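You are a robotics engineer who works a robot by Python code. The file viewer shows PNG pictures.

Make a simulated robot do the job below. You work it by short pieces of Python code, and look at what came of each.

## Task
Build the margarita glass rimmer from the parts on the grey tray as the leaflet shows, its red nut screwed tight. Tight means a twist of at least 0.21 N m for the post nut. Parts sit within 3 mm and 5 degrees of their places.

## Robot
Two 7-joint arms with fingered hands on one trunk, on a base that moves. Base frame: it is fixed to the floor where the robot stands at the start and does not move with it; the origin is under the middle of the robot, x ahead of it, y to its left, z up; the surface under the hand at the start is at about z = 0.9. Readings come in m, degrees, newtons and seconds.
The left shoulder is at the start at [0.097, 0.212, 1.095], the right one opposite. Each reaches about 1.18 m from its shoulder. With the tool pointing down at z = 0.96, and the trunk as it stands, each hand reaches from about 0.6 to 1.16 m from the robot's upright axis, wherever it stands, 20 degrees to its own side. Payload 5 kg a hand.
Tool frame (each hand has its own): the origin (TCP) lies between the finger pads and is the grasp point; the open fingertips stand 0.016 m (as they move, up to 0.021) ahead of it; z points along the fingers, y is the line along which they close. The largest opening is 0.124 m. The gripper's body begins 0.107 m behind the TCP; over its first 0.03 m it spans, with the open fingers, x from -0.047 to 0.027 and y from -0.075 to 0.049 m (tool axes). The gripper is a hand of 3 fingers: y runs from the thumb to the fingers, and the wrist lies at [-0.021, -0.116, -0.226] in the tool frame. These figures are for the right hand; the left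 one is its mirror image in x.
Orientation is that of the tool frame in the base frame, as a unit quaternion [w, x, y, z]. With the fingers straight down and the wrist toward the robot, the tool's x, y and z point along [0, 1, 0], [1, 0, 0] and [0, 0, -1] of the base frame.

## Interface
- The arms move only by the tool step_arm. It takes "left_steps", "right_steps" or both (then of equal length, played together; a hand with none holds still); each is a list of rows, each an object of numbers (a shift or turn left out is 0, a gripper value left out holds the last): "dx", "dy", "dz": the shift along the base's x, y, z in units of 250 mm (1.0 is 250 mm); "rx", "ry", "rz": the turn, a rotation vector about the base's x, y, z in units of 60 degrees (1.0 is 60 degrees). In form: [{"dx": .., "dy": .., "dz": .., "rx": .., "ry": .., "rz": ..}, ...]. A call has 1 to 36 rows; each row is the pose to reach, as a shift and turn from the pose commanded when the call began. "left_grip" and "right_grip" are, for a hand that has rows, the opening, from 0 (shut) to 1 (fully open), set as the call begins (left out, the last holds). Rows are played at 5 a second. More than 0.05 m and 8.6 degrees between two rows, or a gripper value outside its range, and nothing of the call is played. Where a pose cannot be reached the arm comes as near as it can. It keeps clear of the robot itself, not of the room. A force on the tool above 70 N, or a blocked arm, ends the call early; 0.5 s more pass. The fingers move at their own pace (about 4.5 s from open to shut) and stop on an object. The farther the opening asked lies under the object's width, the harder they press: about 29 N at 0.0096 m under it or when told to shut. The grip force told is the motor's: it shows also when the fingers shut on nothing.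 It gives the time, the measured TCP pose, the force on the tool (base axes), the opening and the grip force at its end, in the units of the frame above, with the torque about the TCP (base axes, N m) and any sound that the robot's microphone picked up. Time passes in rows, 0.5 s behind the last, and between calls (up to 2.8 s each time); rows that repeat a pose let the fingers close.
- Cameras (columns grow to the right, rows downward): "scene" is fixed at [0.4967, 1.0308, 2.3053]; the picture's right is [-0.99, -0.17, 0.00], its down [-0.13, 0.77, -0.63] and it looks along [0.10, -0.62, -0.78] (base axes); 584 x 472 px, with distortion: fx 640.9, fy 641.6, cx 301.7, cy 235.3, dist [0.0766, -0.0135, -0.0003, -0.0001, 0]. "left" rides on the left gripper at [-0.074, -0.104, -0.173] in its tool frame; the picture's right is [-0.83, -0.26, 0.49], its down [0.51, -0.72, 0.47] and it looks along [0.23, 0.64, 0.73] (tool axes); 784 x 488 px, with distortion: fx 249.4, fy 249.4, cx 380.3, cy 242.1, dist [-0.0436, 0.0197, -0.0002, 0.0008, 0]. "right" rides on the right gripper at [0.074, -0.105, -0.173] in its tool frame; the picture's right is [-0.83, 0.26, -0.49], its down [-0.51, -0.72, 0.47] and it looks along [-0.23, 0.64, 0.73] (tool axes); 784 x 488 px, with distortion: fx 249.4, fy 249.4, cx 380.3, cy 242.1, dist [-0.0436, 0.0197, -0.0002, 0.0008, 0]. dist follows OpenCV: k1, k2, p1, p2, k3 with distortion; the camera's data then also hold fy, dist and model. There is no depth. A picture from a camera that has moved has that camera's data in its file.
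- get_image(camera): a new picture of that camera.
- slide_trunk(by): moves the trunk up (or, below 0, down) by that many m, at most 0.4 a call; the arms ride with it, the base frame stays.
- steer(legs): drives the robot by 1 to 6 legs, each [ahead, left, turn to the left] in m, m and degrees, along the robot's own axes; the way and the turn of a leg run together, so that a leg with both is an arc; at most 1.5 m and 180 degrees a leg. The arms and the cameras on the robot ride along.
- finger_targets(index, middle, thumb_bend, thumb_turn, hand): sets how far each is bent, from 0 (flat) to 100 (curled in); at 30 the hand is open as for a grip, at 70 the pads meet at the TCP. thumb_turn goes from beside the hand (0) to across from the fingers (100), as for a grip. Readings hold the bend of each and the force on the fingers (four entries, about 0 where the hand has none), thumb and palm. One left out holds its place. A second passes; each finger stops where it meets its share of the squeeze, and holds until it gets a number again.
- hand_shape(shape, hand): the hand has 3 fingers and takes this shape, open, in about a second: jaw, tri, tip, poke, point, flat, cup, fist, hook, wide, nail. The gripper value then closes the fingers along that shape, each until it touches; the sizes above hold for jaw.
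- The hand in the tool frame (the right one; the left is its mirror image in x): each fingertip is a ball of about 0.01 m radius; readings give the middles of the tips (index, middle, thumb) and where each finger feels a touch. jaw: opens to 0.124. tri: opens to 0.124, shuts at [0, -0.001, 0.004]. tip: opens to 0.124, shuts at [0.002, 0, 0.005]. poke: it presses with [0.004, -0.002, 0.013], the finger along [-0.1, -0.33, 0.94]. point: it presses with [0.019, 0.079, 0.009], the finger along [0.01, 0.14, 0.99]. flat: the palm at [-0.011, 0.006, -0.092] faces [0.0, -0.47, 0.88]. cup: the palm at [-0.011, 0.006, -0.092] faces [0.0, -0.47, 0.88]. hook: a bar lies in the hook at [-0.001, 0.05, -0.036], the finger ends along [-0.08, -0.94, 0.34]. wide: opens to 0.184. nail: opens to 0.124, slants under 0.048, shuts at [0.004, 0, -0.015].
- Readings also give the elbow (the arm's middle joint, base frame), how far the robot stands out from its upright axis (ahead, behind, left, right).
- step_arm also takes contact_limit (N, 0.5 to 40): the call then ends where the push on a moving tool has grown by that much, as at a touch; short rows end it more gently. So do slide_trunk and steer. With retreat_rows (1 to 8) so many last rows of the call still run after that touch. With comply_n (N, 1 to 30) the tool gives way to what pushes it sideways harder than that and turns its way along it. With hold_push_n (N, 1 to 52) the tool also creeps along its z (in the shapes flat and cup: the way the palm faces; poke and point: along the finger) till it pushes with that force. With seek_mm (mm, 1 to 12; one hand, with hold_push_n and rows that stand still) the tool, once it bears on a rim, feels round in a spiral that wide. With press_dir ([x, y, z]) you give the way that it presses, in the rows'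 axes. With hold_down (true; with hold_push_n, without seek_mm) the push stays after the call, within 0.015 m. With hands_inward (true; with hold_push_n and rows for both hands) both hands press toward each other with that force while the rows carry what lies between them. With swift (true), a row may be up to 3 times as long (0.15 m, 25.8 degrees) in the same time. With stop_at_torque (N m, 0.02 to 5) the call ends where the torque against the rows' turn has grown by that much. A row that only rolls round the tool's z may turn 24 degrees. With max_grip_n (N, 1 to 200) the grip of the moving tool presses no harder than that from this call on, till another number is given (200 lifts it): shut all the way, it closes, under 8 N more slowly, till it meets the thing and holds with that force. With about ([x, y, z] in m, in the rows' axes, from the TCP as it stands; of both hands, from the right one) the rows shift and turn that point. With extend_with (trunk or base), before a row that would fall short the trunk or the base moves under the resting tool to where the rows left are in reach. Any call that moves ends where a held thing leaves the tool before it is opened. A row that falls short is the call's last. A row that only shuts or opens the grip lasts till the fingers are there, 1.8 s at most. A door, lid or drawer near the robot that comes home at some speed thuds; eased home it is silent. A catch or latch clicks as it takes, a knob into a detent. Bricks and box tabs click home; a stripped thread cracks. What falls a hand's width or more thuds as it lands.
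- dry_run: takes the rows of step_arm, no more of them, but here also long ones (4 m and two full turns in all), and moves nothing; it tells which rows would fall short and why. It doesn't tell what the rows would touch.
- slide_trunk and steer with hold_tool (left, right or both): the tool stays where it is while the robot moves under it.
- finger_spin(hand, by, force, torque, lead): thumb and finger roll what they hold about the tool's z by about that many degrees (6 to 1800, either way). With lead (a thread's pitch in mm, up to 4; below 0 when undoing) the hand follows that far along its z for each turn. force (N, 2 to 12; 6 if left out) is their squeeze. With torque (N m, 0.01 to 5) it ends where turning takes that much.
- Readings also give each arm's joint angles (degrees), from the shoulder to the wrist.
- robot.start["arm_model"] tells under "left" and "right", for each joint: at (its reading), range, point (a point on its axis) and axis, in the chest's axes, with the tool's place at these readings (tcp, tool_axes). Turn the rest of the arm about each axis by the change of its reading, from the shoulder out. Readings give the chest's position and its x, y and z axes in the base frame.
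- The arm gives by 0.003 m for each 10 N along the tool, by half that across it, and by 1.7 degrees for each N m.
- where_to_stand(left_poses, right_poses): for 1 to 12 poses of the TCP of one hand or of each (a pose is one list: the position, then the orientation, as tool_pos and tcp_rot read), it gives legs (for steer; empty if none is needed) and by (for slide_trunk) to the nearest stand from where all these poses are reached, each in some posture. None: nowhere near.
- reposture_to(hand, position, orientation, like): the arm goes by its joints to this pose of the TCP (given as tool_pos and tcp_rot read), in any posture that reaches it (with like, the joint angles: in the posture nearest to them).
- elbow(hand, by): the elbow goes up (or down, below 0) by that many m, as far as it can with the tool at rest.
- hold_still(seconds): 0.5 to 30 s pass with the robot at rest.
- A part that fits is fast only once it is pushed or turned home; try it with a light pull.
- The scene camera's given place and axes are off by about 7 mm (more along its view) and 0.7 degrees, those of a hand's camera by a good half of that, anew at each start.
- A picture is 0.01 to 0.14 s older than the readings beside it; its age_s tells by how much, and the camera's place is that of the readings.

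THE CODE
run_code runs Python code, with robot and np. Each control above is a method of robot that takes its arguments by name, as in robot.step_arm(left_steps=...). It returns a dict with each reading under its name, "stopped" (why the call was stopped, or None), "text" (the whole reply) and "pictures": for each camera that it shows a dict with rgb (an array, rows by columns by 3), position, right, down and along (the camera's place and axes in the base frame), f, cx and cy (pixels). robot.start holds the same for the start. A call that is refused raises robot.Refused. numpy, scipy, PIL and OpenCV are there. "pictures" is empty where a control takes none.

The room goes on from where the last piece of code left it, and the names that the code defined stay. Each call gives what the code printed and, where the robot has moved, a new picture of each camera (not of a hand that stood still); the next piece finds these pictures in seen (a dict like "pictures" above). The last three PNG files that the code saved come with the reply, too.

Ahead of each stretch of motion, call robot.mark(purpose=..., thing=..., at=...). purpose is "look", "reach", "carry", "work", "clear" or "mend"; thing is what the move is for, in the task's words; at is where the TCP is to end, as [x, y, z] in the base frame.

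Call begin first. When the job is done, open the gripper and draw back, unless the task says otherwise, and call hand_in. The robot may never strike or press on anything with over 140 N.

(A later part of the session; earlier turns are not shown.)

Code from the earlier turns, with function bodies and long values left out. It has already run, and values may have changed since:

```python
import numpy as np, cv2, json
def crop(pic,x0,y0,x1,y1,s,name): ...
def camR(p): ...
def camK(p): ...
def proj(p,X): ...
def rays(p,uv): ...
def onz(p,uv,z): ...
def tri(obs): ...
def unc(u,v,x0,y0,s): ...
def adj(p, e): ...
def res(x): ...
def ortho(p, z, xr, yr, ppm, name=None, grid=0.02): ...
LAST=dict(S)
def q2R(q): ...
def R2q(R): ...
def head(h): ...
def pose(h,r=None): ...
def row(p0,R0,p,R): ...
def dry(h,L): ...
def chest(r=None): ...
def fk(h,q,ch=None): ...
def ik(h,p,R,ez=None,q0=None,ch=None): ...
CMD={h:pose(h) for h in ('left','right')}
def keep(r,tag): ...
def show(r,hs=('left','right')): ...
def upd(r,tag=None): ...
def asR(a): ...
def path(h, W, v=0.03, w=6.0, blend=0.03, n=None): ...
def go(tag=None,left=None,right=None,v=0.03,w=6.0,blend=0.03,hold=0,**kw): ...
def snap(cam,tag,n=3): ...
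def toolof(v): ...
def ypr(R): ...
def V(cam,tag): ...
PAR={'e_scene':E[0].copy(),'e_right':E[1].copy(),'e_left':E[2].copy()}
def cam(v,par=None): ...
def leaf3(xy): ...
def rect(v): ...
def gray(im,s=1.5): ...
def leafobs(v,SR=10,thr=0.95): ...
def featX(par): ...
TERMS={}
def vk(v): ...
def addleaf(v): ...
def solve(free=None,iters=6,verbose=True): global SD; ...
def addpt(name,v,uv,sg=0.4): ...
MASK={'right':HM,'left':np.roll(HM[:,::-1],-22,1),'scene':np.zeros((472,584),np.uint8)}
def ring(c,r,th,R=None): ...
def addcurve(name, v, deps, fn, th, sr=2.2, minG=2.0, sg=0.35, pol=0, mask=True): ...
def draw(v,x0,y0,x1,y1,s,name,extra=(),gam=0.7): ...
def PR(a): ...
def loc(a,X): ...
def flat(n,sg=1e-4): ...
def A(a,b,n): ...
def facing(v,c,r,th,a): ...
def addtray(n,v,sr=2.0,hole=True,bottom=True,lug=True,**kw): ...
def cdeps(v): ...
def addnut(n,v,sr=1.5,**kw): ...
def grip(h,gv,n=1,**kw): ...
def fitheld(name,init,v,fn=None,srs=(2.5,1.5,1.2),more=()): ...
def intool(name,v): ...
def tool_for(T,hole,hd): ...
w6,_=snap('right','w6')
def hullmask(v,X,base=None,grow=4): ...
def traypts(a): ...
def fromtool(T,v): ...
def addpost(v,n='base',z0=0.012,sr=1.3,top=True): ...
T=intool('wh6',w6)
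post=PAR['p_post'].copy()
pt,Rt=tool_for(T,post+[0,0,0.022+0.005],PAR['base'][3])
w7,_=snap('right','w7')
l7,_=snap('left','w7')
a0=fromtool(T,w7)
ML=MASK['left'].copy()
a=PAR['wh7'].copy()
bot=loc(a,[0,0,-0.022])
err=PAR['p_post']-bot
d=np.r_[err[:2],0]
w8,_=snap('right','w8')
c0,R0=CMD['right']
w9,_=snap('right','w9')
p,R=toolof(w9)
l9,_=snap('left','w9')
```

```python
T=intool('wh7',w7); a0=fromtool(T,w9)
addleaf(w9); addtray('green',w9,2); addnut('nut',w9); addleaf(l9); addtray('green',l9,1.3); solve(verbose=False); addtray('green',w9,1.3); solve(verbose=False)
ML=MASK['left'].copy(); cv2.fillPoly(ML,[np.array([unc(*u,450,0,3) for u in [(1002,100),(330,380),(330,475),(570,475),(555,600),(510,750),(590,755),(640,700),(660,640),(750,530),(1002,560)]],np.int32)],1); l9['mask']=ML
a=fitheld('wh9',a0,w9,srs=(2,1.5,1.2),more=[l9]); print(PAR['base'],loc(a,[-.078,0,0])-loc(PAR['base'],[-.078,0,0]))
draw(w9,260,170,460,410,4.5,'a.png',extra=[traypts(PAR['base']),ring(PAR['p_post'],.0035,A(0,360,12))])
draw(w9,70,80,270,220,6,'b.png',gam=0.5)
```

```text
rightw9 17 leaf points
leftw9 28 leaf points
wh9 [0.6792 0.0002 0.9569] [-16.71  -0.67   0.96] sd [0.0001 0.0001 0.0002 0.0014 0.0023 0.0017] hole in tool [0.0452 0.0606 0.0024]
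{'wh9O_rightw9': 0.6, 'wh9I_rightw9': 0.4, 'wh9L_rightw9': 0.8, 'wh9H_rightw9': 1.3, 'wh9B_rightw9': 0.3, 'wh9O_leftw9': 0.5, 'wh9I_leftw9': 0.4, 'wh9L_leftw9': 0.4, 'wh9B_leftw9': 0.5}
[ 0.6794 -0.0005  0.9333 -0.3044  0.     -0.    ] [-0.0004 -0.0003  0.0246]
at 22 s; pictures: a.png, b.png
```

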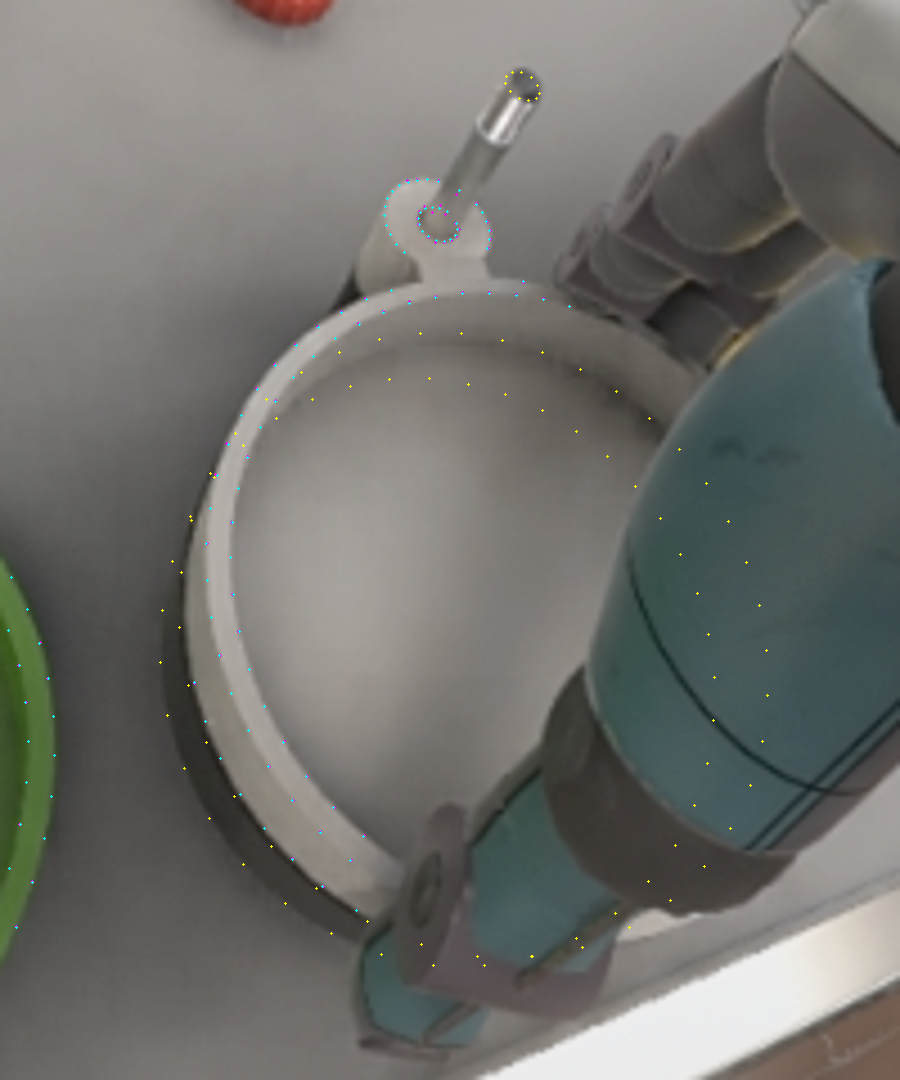

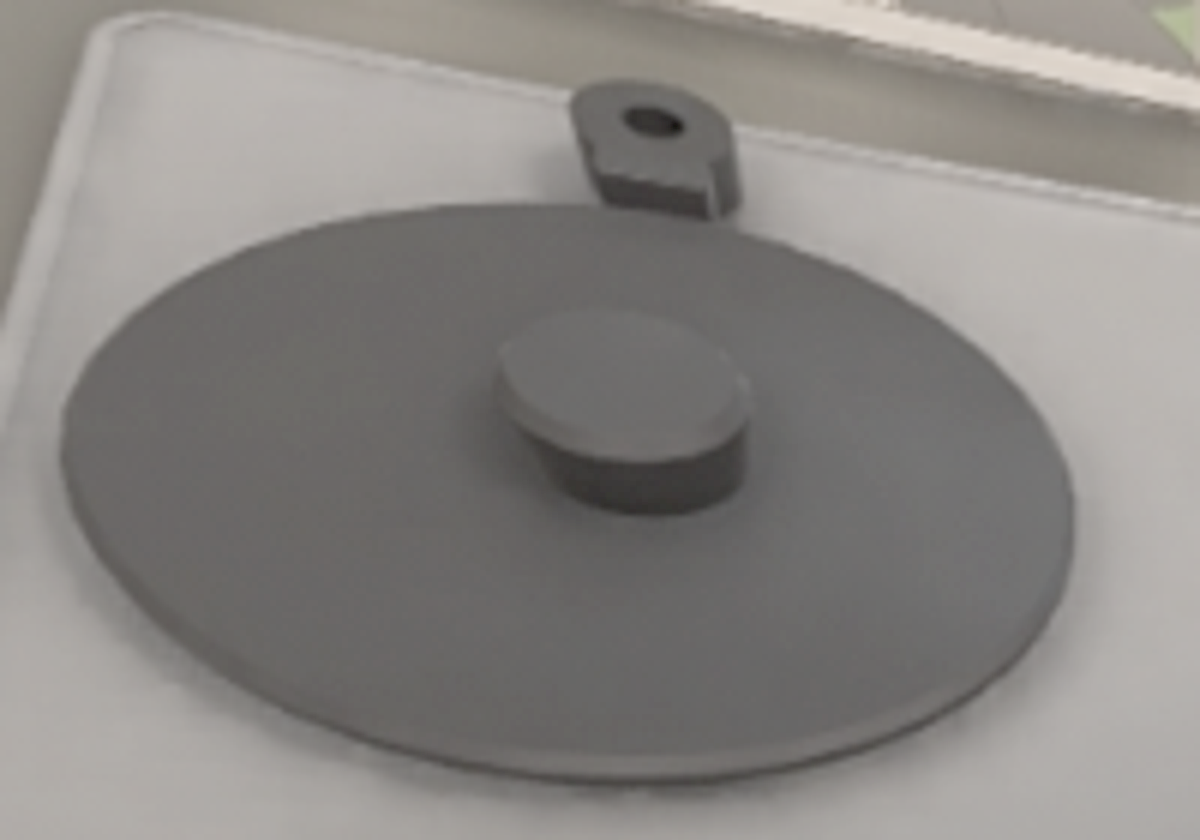

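```python
CMD['right']=(np.array([0.6064,0.0207,0.9555]),R0)
c0,R0=CMD['right']
robot.mark(purpose='clear',thing='white tray',at=[0.606,0.02,1.03])
r=go(right=[(c0+[0,0,-0.0015],R0)],right_grip=0.85,hold=2)
r=go(right=[(c0+[0,0,0.085],-54),((0.585,-0.215,1.04),45)],v=0.035,w=7.5,blend=0.02)
robot.mark(purpose='reach',thing='green tray',at=[0.65,0.165,0.928])
r=upd(robot.hand_shape(shape='wide',hand='left'))
r=go(left=[((0.64,0.185,1.04),15),((0.65,0.165,0.99),19)],left_grip=0.86,hold=1)
g1,_=snap('left','g1'); rg1,_=snap('right','g1'); sg1,_=snap('scene','g1'); print(toolof(g1)[0],toolof(rg1)[0])
```

```text
t 24.1 stopped None
right [0.6065 0.0205 0.9551] ypr [-54.06   0.22   4.53] F [-0.3, 0.0, 0.0] T [0.0, -0.01, 0.01] gap 0.1567 g 0.0 ff [0.0, 0.0, 0.0, 0.0, 0.0, 0.1] tips [[0.0072, 0.0873, -0.0063], [-0.0168, 0.0881, -0.0059], [0.0008, -0.0895, -0.0078]] [23.0, 23.0, 0.0, 100.0]
   left_mean force [0.1, 0.13, 0.75]
   right_mean force [-0.02, 0.02, -0.11]
   right joints allow a turn about the tool's z of [30.0, -310.0]
t 28.1 stopped None
right [ 0.5868 -0.2158  1.0399] ypr [45.18  0.17 -0.19] F [0.9, -0.2, 0.0] T [0.0, 0.0, -0.01] gap 0.1567 g 0.1 ff [0.1, 0.0, 0.0, 0.0, 0.0, 0.0] tips [[0.0072, 0.0873, -0.0063], [-0.0168, 0.0881, -0.0059], [0.0008, -0.0895, -0.0078]] [23.0, 23.0, 0.0, 100.0]
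   right joints allow a turn about the tool's z of [150.0, -190.0]
t 32.0 stopped None
left [0.6491 0.1654 0.9895] ypr [18.96  0.04  0.25] F [-0.5, -0.4, 0.3] T [0.02, -0.03, -0.01] gap 0.1579 g 0.0 ff [0.0, 0.0, 0.0, 0.1, 0.0, 0.1] tips [[-0.0091, 0.0879, -0.007], [0.0162, 0.0894, -0.006], [-0.0003, -0.0901, -0.0083]] [23.0, 23.0, 0.0, 100.0]
   left joints allow a turn about the tool's z of [250.0, -90.0]
[0.6492 0.1654 0.9883] [ 0.5845 -0.2149  1.04  ]
at 32 s; pictures: scene, right, left
```

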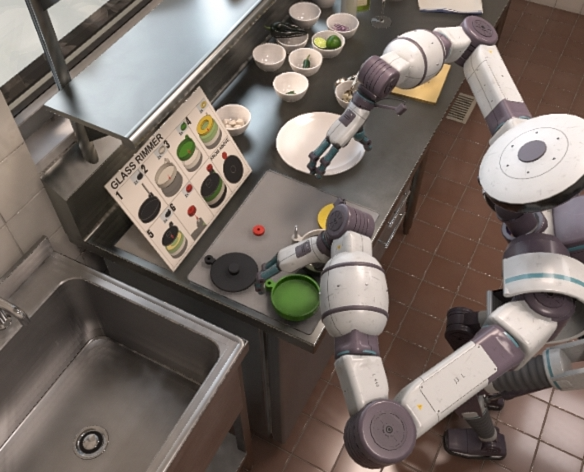

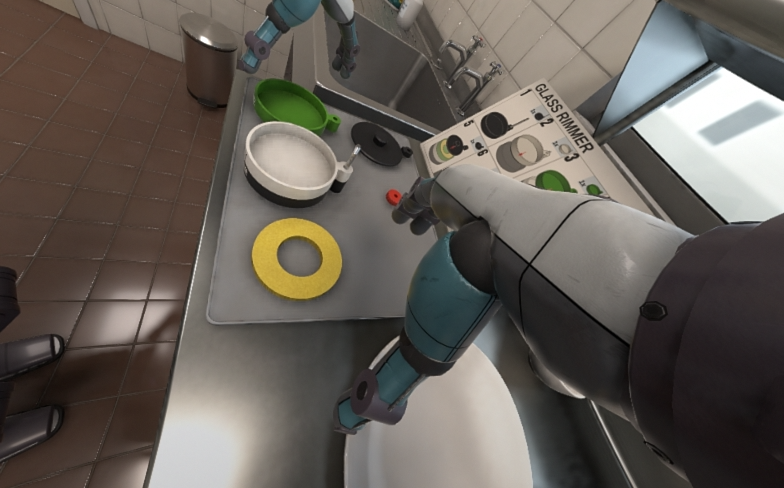

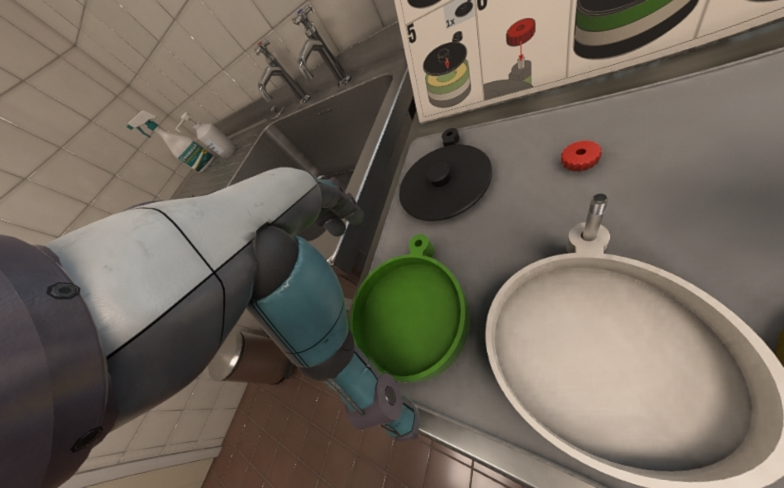

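```python
PAR['whS']=PAR['base']+[0,0,0.022,0,0,0]; flat('whS')
PAR['base2']=PAR['base'].copy(); flat('base2')
TERMS['pr_b2']=(['base','base2'],lambda par:(par['base2'][:4]-par['base'][:4])/np.array([.002,.002,1e-4,.03]))
addleaf(g1); addleaf(rg1); solve(verbose=False)
def addbottom(n,v,sr=1.5):
    d=PAR['dim']; addcurve(n+'B',v,[n,'dim'],lambda par,th:loc(par[n],ring((-par['dim'][2],0,-par['dim'][5]),par['dim'][0],th)),facing(v,(-d[2],0,-d[5]),d[0],A(30,330,70),PAR[n]),sr)
for sr in (3,2,1.3):
    rg1['mask']=hullmask(rg1,traypts(PAR['whS']),grow=3)
    for v in (g1,rg1): addtray('green',v,sr)
    rg1['mask']=MASK['right']
    for v in (g1,rg1): addtray('whS',v,sr,hole=False); addpost(v,'base2',z0=0.034,sr=min(sr,2))
    addbottom('base2',rg1,sr); addnut('nut',g1); solve(verbose=False)
def rms(v): print({k:round(float(np.sqrt(np.mean(f(PAR)**2))),1) for k,(d_,f) in TERMS.items() if k.endswith(vk(v))})
rms(g1); rms(rg1)
for n in ('e_right','e_left','base','base2','whS','green','nut','p_post','pst','n_rightg1','n_leftg1'): print(n,PAR[n],SD[n])
draw(g1,340,130,784,488,2.7,'a.png',extra=[ring(PAR['p_post'],.0035,A(0,360,12))]); draw(rg1,230,70,420,310,4.5,'b.png')
```

```text
leftg1 11 leaf points
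rightg1 29 leaf points
{'pr_n_leftg1': 1.2, 'leaf_leftg1': 0.3, 'greenO_leftg1': 0.4, 'greenI_leftg1': 0.3, 'greenL_leftg1': 0.8, 'greenH_leftg1': 0.2, 'greenB_leftg1': 0.9, 'whSO_leftg1': 0.4, 'whSI_leftg1': 0.5, 'whSL_leftg1': 0.8, 'base2postA_leftg1': 0.9, 'base2postB_leftg1': 0.8, 'nutH_leftg1': 0.4}
{'pr_n_rightg1': 0.5, 'leaf_rightg1': 0.3, 'greenO_rightg1': 1.5, 'greenI_rightg1': 0.9, 'greenL_rightg1': 0.7, 'greenH_rightg1': 0.5, 'greenB_rightg1': 0.4, 'whSO_rightg1': 0.5, 'whSI_rightg1': 0.4, 'whSL_rightg1': 0.5, 'whSB_rightg1': 0.4, 'base2postA_rightg1': 0.5, 'base2postB_rightg1': 0.7, 'base2B_rightg1': 0.4}
e_right [ 0.0027  0.0006 -0.002  -0.0027 -0.0031  0.0025] [0.0006 0.0006 0.0009 0.0007 0.0007 0.0009]
e_left [ 0.0031 -0.002  -0.0013 -0.0061  0.0048 -0.0026] [0.0007 0.0006 0.001  0.0009 0.0008 0.0009]
base [ 0.6789 -0.0007  0.9332 -0.3046  0.     -0.    ] [0.0003 0.0002 0.0012 0.0011 0.0001 0.0001]
base2 [ 0.679  -0.0009  0.9332 -0.3123 -0.     -0.    ] [0.0003 0.0002 0.0012 0.0027 0.0001 0.0001]
whS [ 0.6786 -0.      0.9555 -0.2936  0.      0.    ] [0.0003 0.0002 0.0012 0.0012 0.0001 0.0001]
green [ 0.724   0.1424  0.9333 -0.3059  0.      0.    ] [0.0004 0.0003 0.0012 0.001  0.0001 0.0001]
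nut [ 0.7904 -0.0358  0.9215  0.016   0.0042] [ 0.0003  0.0002  0.0012 10.      0.    ]
p_post [ 0.6788 -0.0007  1.001 ] [0.0003 0.0003 0.0013]
pst [0.0039 0.0675] [ 0. 10.]
n_rightg1 [ 0.      0.      0.0003  0.0006  0.0008 -0.0001] [0.0003 0.0003 0.0002 0.0007 0.0007 0.0007]
n_leftg1 [-0.0003 -0.     -0.0005  0.0034 -0.0008 -0.0001] [0.0002 0.0002 0.0002 0.0007 0.0009 0.0007]
at 32 s; pictures: a.png, b.png
```

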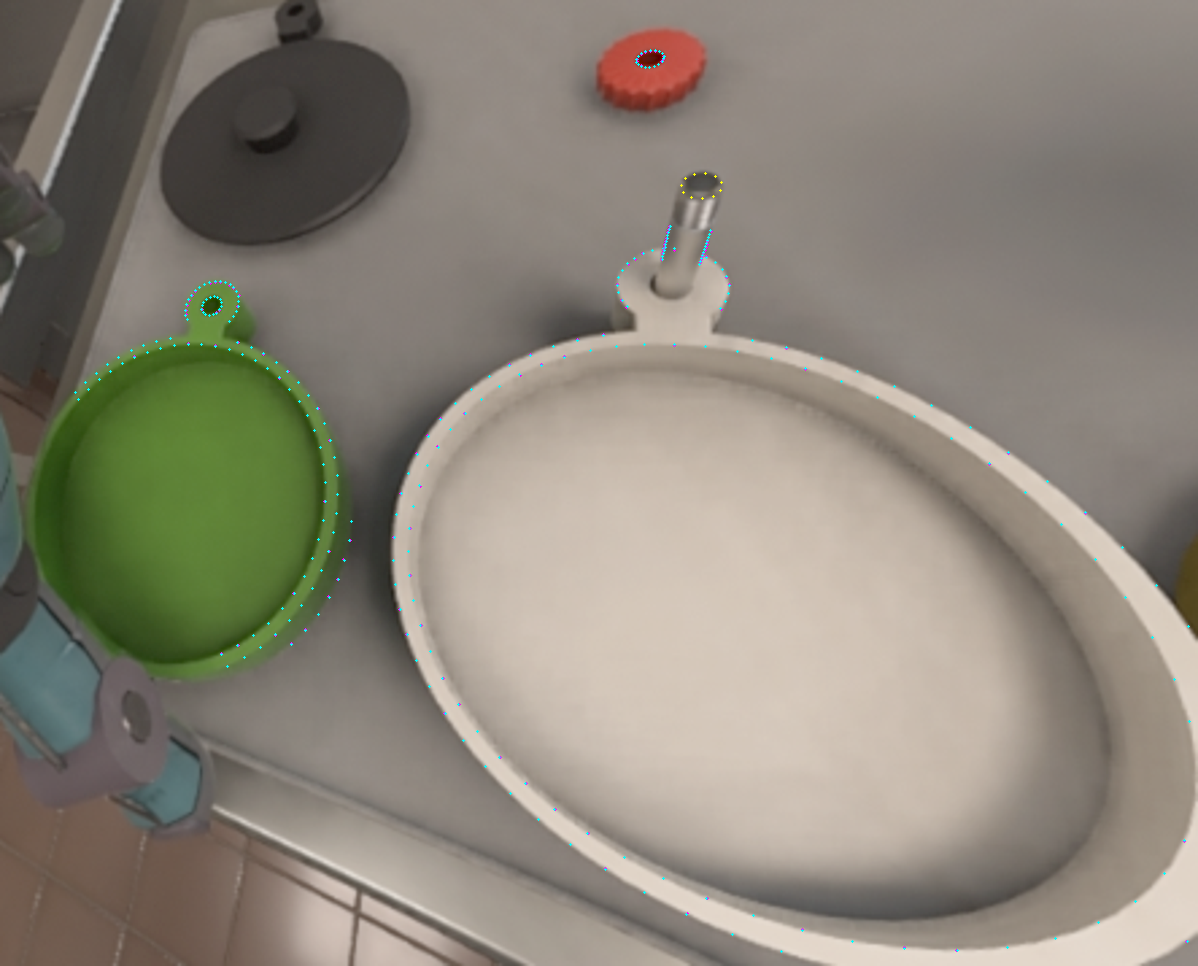

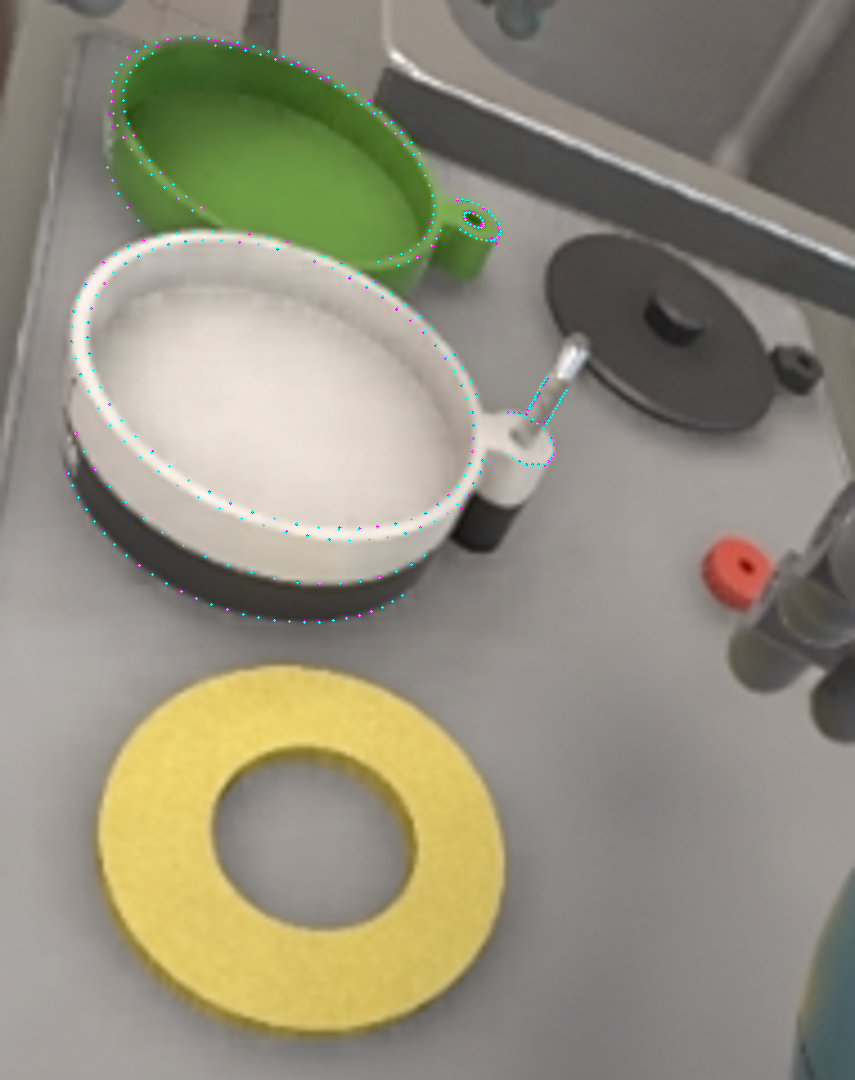

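```python
cG=loc(PAR['green'],[-0.078,0,0]); g=cG+head(19).apply([-0.002,0.0018,0]); g[2]=cG[2]-0.0055; print(g)
robot.mark(purpose='reach',thing='green tray',at=g.tolist())
r=go(left=[(g,19)],v=0.015,hold=1)
g2,_=snap('left','g2'); print(toolof(g2)[0])
addleaf(g2); addtray('whS',g2,2,hole=False); addnut('nut',g2); solve(verbose=False)
a=fitheld('gr2',PAR['green'],g2)
ok=np.linalg.norm(a[:3]-PAR['green'][:3])<0.002 and np.sqrt(np.mean(TERMS['gr2I_leftg2'][1](PAR)**2))<1 and len(TERMS['gr2I_leftg2'][1](PAR))>18
print(ok)
if ok:
    r=grip('left',0.6,max_grip_n=20)
    g3,_=snap('left','g3'); addleaf(g3); addtray('whS',g3,2,hole=False); addnut('nut',g3); solve(verbose=False)
    a=fitheld('gr3',PAR['green'],g3)
    draw(g3,320,180,520,420,4.5,'a.png')
```

```text
[0.652  0.1645 0.9279]
t 33.8 stopped None
left [0.6507 0.1644 0.9286] ypr [18.96  0.04  0.25] F [0.0, -0.5, -0.2] T [-0.01, 0.01, 0.0] gap 0.1579 g 0.0 ff [0.0, 0.0, 0.1, 0.0, 0.1, 0.0] tips [[-0.0091, 0.0879, -0.007], [0.0162, 0.0894, -0.006], [-0.0003, -0.0901, -0.0083]] [23.0, 23.0, 0.0, 100.0]
   left joints allow a turn about the tool's z of [260.0, -80.0]
[0.653  0.1645 0.9264]
leftg2 6 leaf points
gr2 [0.725  0.1429 0.932 ] [-17.54  -0.28  -0.64] sd [0.0004 0.0003 0.0005 0.002  0.0074 0.007 ] hole in tool [-0.0437  0.0612 -0.0058]
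{'gr2O_leftg2': 0.4, 'gr2I_leftg2': 0.4, 'gr2L_leftg2': 0.8, 'gr2H_leftg2': 0.3, 'gr2B_leftg2': 0.7}
True
t 35.5 stopped None
left [0.653  0.164  0.9295] ypr [18.97  0.29  0.21] F [2.3, 1.1, 3.5] T [-0.09, 0.27, -0.01] gap 0.1178 g 17.7 ff [12.3, 7.3, 0.2, 0.1, 18.3, 0.0] tips [[-0.0083, 0.067, 0.0043], [0.0165, 0.0644, 0.0054], [-0.0004, -0.0753, 0.0013]] [33.0, 34.0, 30.0, 97.0]
   left_mean force [0.81, 0.4, 1.54]
   left_touch [[-0.0093, 0.0589, -0.0032], [0.0143, 0.058, 0.0051], [-0.0005, -0.0667, -0.0014]]
   right_mean force [0.07, 0.19, 0.01]
   left joints allow a turn about the tool's z of [260.0, -80.0]
leftg3 6 leaf points
gr3 [0.721  0.1413 0.9348] [-17.63   0.9   -0.01] sd [0.0004 0.0003 0.0005 0.0019 0.0077 0.0073] hole in tool [-0.0431  0.0575 -0.0057]
{'gr3O_leftg3': 0.8, 'gr3I_leftg3': 0.3, 'gr3L_leftg3': 0.6, 'gr3H_leftg3': 0.3, 'gr3B_leftg3': 0.7}
at 36 s; pictures: scene, left, a.png
```

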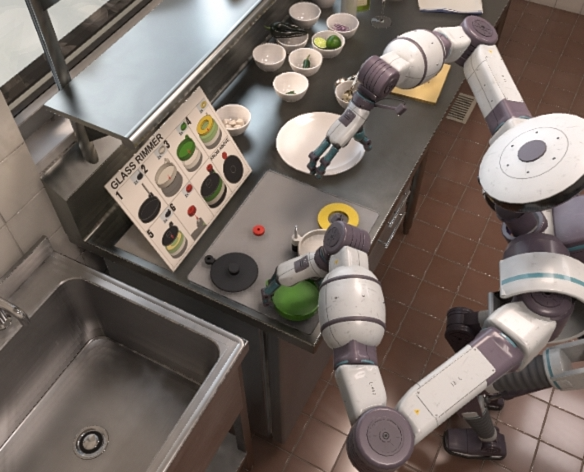

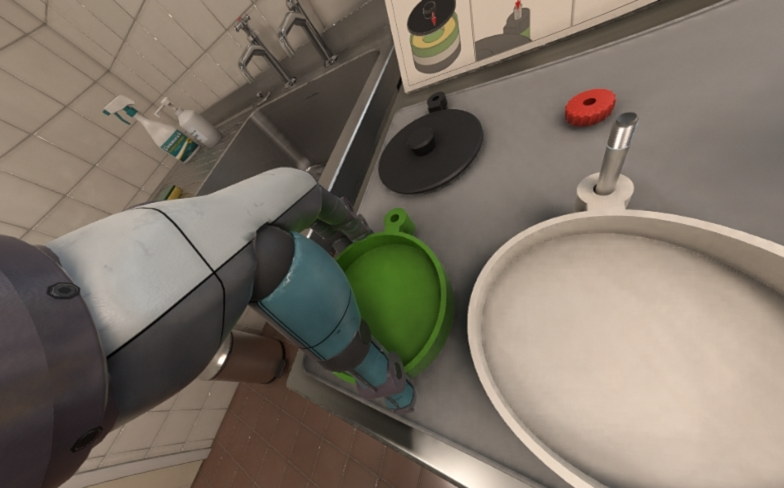

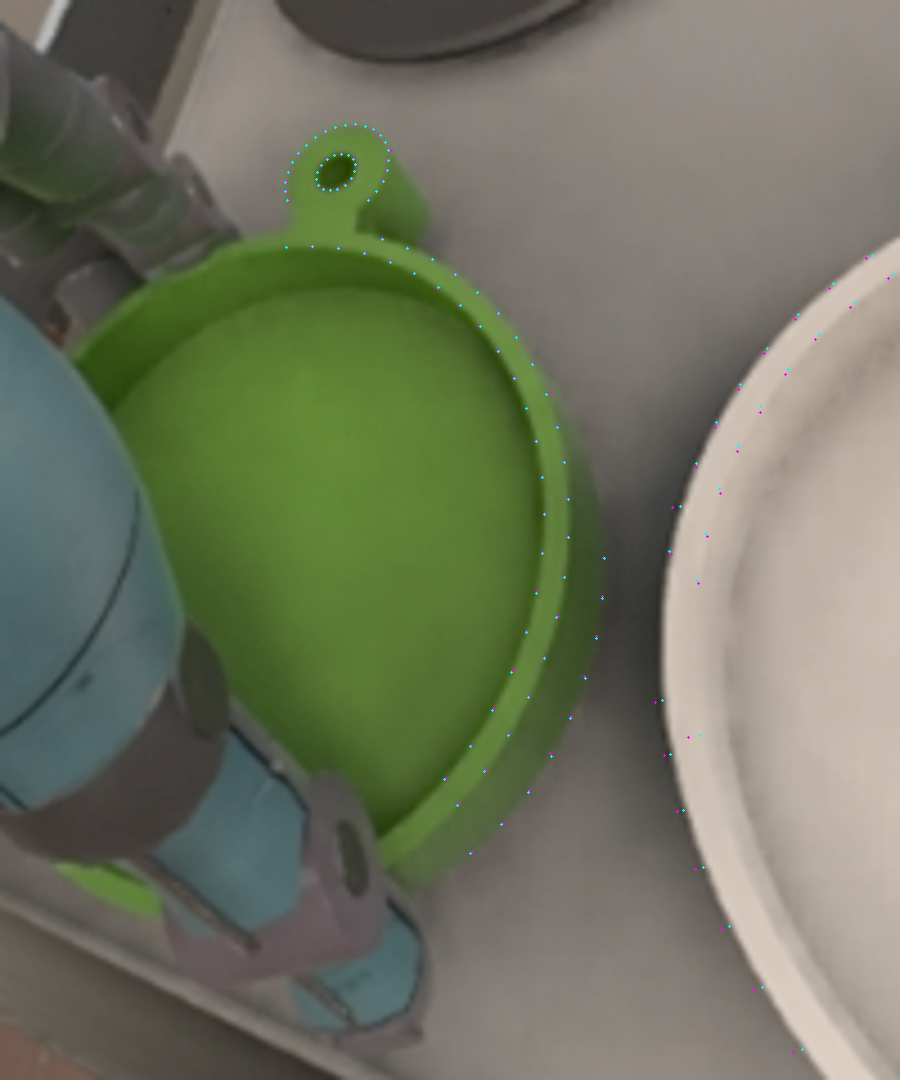

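```python
def register(v,fn,srs=(6,3,2,1.3)):
    addleaf(v); cdeps(v); solve(['n_'+vk(v)],verbose=False)
    for sr in srs: fn(v,sr); solve(['n_'+vk(v)],verbose=False)
    rms(v); print(PAR['n_'+vk(v)])
def stat1(v,sr): addtray('whS',v,sr,hole=False,bottom=False); addnut('nut',v,min(sr,2)); addpost(v,'base2',z0=0.034,sr=min(sr,3))
for v in (g2,g3):
    for k in [k for k in TERMS if k.startswith('whS') and k.endswith(vk(v))]: del TERMS[k]
    register(v,stat1)
solve(verbose=False); print(PAR['gr2'],PAR['gr3'])
T=intool('gr3',g3); post=PAR['p_post'].copy()
pt,Rt=tool_for(T,post+[0,0,0.022+0.008],PAR['base'][3]); print(pt,ypr(Rt))
hd=ypr(Rt)[0]; st=pt+head(hd).apply([0.027,0.018,-0.006])
robot.mark(purpose='carry',thing='green tray',at=(pt-[0,0,0.054]).tolist())
r=go(left=[(np.r_[g[:2],1.04],19),(st,hd)],v=0.025,blend=0.03,hold=1)
g4,_=snap('left','g4'); rg4,_=snap('right','g4')
crop(g4,320,170,520,410,4.5,'a.png'); crop(rg4,230,40,420,230,5,'b.png')
```

```text
leftg2 6 leaf points
{'pr_n_leftg2': 1.6, 'leaf_leftg2': 0.3, 'gr2O_leftg2': 0.4, 'gr2I_leftg2': 0.5, 'gr2L_leftg2': 0.8, 'gr2H_leftg2': 0.4, 'gr2B_leftg2': 0.8, 'whSO_leftg2': 0.5, 'whSI_leftg2': 0.5, 'whSL_leftg2': 0.9, 'nutH_leftg2': 0.4, 'base2postA_leftg2': 1.1, 'base2postB_leftg2': 1.1}
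[-0.0007  0.0002 -0.0009 -0.0001  0.0008 -0.0018]
leftg3 6 leaf points
{'pr_n_leftg3': 2.4, 'leaf_leftg3': 0.3, 'gr3O_leftg3': 1.2, 'gr3I_leftg3': 0.8, 'gr3L_leftg3': 0.9, 'gr3H_leftg3': 0.4, 'gr3B_leftg3': 1.7, 'whSO_leftg3': 0.4, 'whSI_leftg3': 0.5, 'whSL_leftg3': 1.0, 'nutH_leftg3': 0.3, 'base2postA_leftg3': 1.3, 'base2postB_leftg3': 0.7}
[-0.0003  0.001   0.0012  0.0026 -0.002  -0.0008]
[ 0.725   0.143   0.932  -0.3069 -0.0053 -0.0108] [ 0.7216  0.1417  0.934  -0.3093  0.0154 -0.0026]
[0.61   0.0218 1.0256] [19.25  0.69 -0.62]
t 38.2 stopped None
left [0.6181 0.0538 1.0317] ypr [18.96  0.13  0.19] F [0.6, -0.5, -2.3] T [0.03, 0.04, 0.0] gap 0.118 g 20.5 ff [14.5, 9.3, 0.0, 0.0, 22.3, 0.1] tips [[-0.0092, 0.0668, 0.0054], [0.0153, 0.0658, 0.0046], [-0.0004, -0.0753, 0.0013]] [33.0, 34.0, 30.0, 97.0]
   left_touch [[-0.0095, 0.0589, -0.0038], [0.0134, 0.0593, 0.0041], [-0.0015, -0.0673, -0.0015]]
   left joints allow a turn about the tool's z of [260.0, -80.0]
at 38 s; pictures: scene, left, a.png, b.png
```

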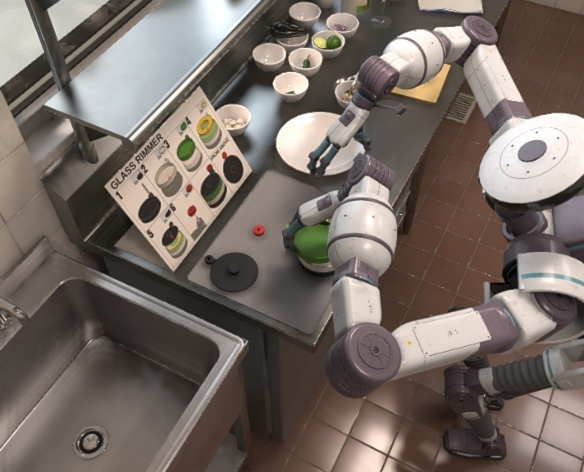

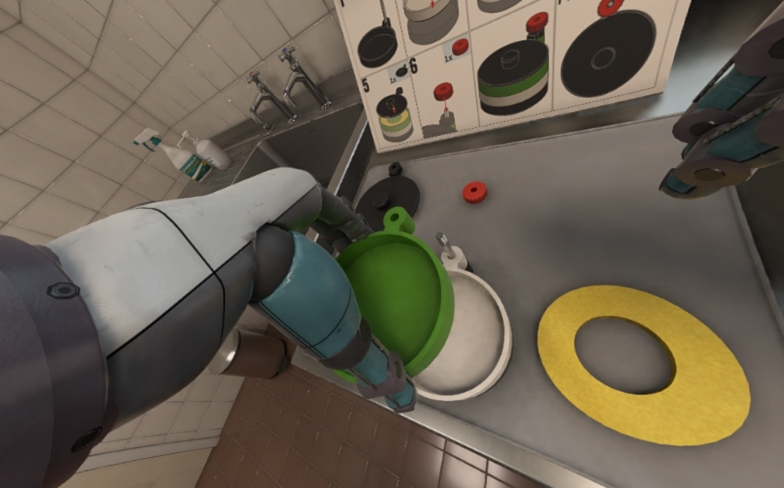

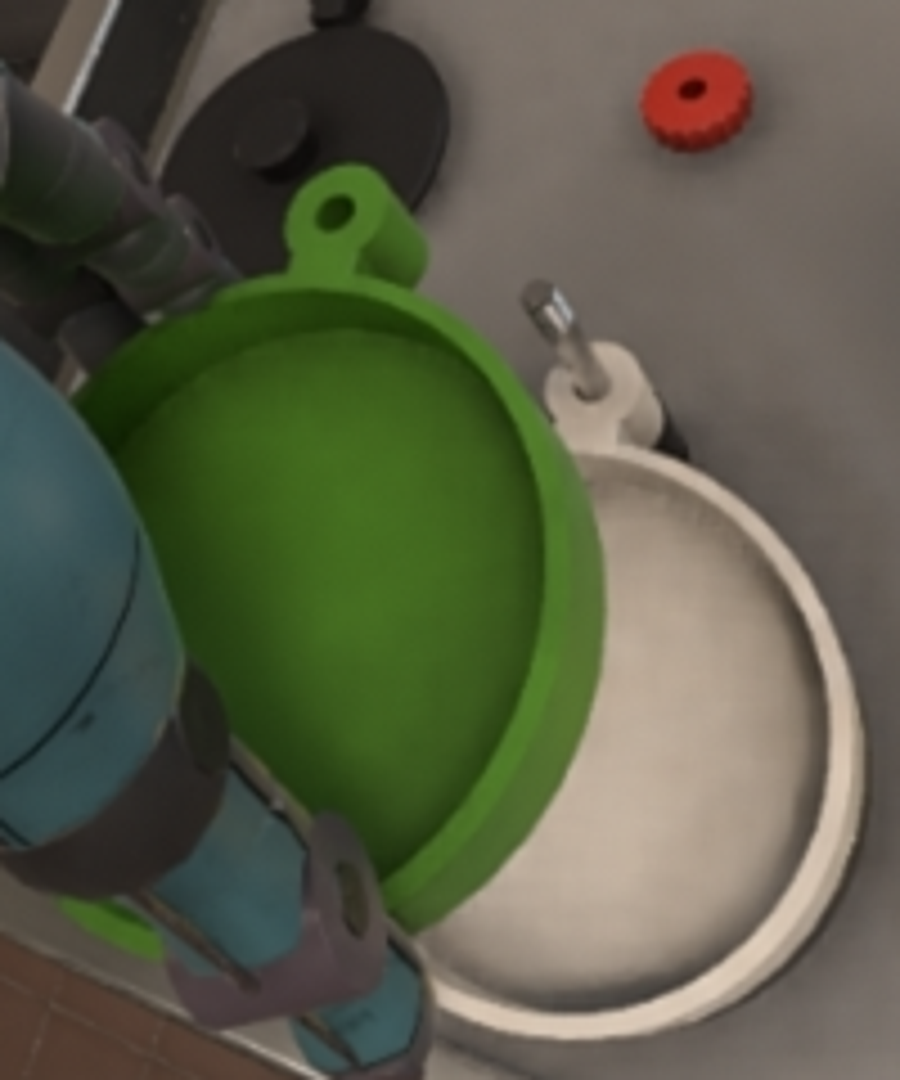

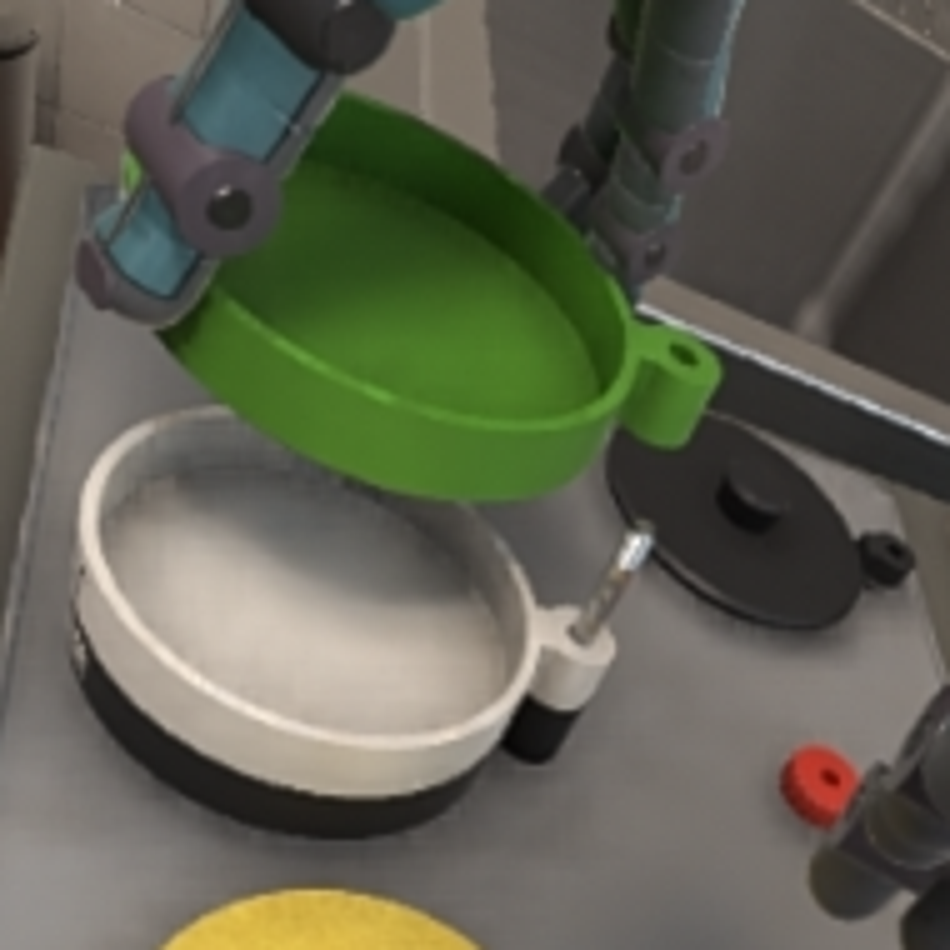

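```python
def stat2(v,sr): addtray('whS',v,sr,hole=False,bottom=v['cam']=='right'); addnut('nut',v,min(sr,2)); addpost(v,'base2',z0=0.034,sr=min(sr,2))
def heldfit(name,T,own,oth,stat,fn=None,pts=traypts):
    a0=fromtool(T,own); p,R=toolof(own)
    for v in (own,oth):
        v['mask']=hullmask(v,pts(a0),grow=5); register(v,stat,(3,2,1.3))
    own['mask']=MASK[own['cam']]; M=MASK[oth['cam']]
    for t in LAST[own['cam']+'_fingertips']:
        X=np.vstack([p+R.apply(ring(np.array(t)*[1,f,1]+[0,0,dz],rr,A(0,360,12))) for dz,rr,f in ((0.008,0.011,1),(-0.03,0.018,1),(-0.08,0.022,.8))])
        M=hullmask(oth,X,M,grow=1)
    oth['mask']=M
    a=fitheld(name,a0,own,fn,srs=(4,2.5,1.5)).copy()
    a=fitheld(name,a,own,fn,srs=(2,1.5,1.2),more=[oth]); solve(verbose=False); print(PAR[name],PAR['base2'],PAR['p_post'])
    return PAR[name].copy()
addpt('p_post',g4,unc(538,294,320,170,4.5))
a=heldfit('gr4',T,g4,rg4,stat2)
T=intool('gr4',g4); post=PAR['p_post'].copy()
pt,Rt=tool_for(T,post+[0,0,0.022+0.005],PAR['base'][3]); print(pt,ypr(Rt))
r=go(left=[(pt,Rt)],v=0.012,w=2,hold=1)
g5,_=snap('left','g5'); rg5,_=snap('right','g5'); print(toolof(g5)[0])
a=heldfit('gr5',T,g5,rg5,stat2); bot=loc(a,[0,0,-0.022]); print(bot,PAR['p_post']-bot)
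draw(g5,320,170,520,410,4.5,'a.png'); draw(rg5,230,40,420,230,5,'b.png')
```

```text
leftg4 26 leaf points
{'pr_n_leftg4': 1.2, 'pt_p_post_leftg4': 0.9, 'leaf_leftg4': 0.3, 'whSO_leftg4': 1.0, 'whSI_leftg4': 0.3, 'whSL_leftg4': 0.9, 'nutH_leftg4': 0.6, 'base2postA_leftg4': 1.4, 'base2postB_leftg4': 1.8}
[ 0.      0.0002  0.0007 -0.001  -0.002  -0.0009]
rightg4 27 leaf points
{'pr_n_rightg4': 0.5, 'leaf_rightg4': 0.3, 'whSO_rightg4': 0.6, 'whSI_rightg4': 0.4, 'whSL_rightg4': 0.4, 'whSB_rightg4': 0.3, 'nutH_rightg4': 0.7, 'base2postA_rightg4': 0.3, 'base2postB_rightg4': 2.1}
[ 0.0001 -0.0001  0.0004  0.0003  0.0006  0.    ]
gr4 [0.688  0.0303 1.0373] [-17.77   0.29  -1.39] sd [0.0004 0.0002 0.0004 0.002  0.0073 0.0071] hole in tool [-0.0435  0.0584 -0.0053]
{'gr4O_leftg4': 0.9, 'gr4I_leftg4': 0.4, 'gr4L_leftg4': 0.7, 'gr4H_leftg4': 0.3, 'gr4B_leftg4': 0.2}
gr4 [0.6881 0.0304 1.037 ] [-17.75   0.11  -1.39] sd [0.0001 0.0001 0.0001 0.0016 0.0017 0.0015] hole in tool [-0.0434  0.0586 -0.0051]
{'gr4O_leftg4': 0.8, 'gr4I_leftg4': 0.4, 'gr4L_leftg4': 0.8, 'gr4H_leftg4': 0.3, 'gr4B_leftg4': 0.3, 'gr4O_rightg4': 1.0, 'gr4I_rightg4': 1.3, 'gr4L_rightg4': 0.8, 'gr4H_rightg4': 0.4, 'gr4B_rightg4': 1.0}
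[ 0.688   0.0303  1.0369 -0.3103  0.0029 -0.0231] [ 0.6791 -0.0007  0.9326 -0.313   0.     -0.    ] [ 0.679  -0.0006  1.0005]
[0.6093 0.0218 1.0239] [19.3   1.4   0.54]
t 39.8 stopped None
left [0.6092 0.0216 1.0257] ypr [19.38  1.57  0.43] F [-0.8, -0.1, -2.2] T [0.02, -0.02, -0.02] gap 0.1181 g 19.9 ff [14.6, 9.0, 0.0, 0.0, 22.4, 0.0] tips [[-0.0082, 0.067, 0.0049], [0.0169, 0.0647, 0.0053], [-0.0004, -0.0753, 0.0013]] [33.0, 34.0, 30.0, 97.0]
   left_touch [[-0.0096, 0.0587, -0.003], [0.0146, 0.0592, 0.0048], [-0.001, -0.0675, -0.0015]]
   left joints allow a turn about the tool's z of [260.0, -80.0]
[0.6093 0.0211 1.0242]
leftg5 25 leaf points
{'pr_n_leftg5': 0.2, 'leaf_leftg5': 0.3, 'whSO_leftg5': 0.4, 'whSI_leftg5': 0.2, 'nutH_leftg5': 0.5}
[-0.0001 -0.      0.     -0.0002 -0.0007 -0.0001]
rightg5 25 leaf points
{'pr_n_rightg5': 0.4, 'leaf_rightg5': 0.3, 'whSO_rightg5': 0.7, 'whSI_rightg5': 0.4, 'whSL_rightg5': 0.6, 'whSB_rightg5': 0.4, 'nutH_rightg5': 0.4, 'base2postA_rightg5': 1.3}
[ 0.0002  0.      0.0003  0.0002  0.0004 -0.    ]
gr5 [ 0.6791 -0.0006  1.0279] [-17.24  -0.2   -0.12] sd [0.0003 0.0002 0.0004 0.0019 0.007  0.007 ] hole in tool [-0.0436  0.0585 -0.0056]
{'gr5O_leftg5': 1.0, 'gr5I_leftg5': 0.3, 'gr5L_leftg5': 0.6, 'gr5H_leftg5': 0.4, 'gr5B_leftg5': 0.3}
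gr5 [ 0.6788 -0.0009  1.0284] [-17.25   0.23   0.34] sd [0.0001 0.0001 0.0001 0.0016 0.002  0.0015] hole in tool [-0.0438  0.0582 -0.006 ]
{'gr5O_leftg5': 0.6, 'gr5I_leftg5': 0.4, 'gr5L_leftg5': 0.7, 'gr5H_leftg5': 0.3, 'gr5B_leftg5': 0.3, 'gr5O_rightg5': 0.8, 'gr5I_rightg5': 0.8, 'gr5L_rightg5': 0.5, 'gr5H_rightg5': 0.3, 'gr5B_rightg5': 0.3}
[ 0.6788 -0.0009  1.0284 -0.3012  0.0036  0.0057] [ 0.679  -0.0007  0.9326 -0.3133  0.     -0.    ] [ 0.679  -0.0007  1.0005]
[ 0.6787 -0.0009  1.0064] [ 0.0003  0.0002 -0.0059]
at 40 s; pictures: scene, left, a.png, b.png
```

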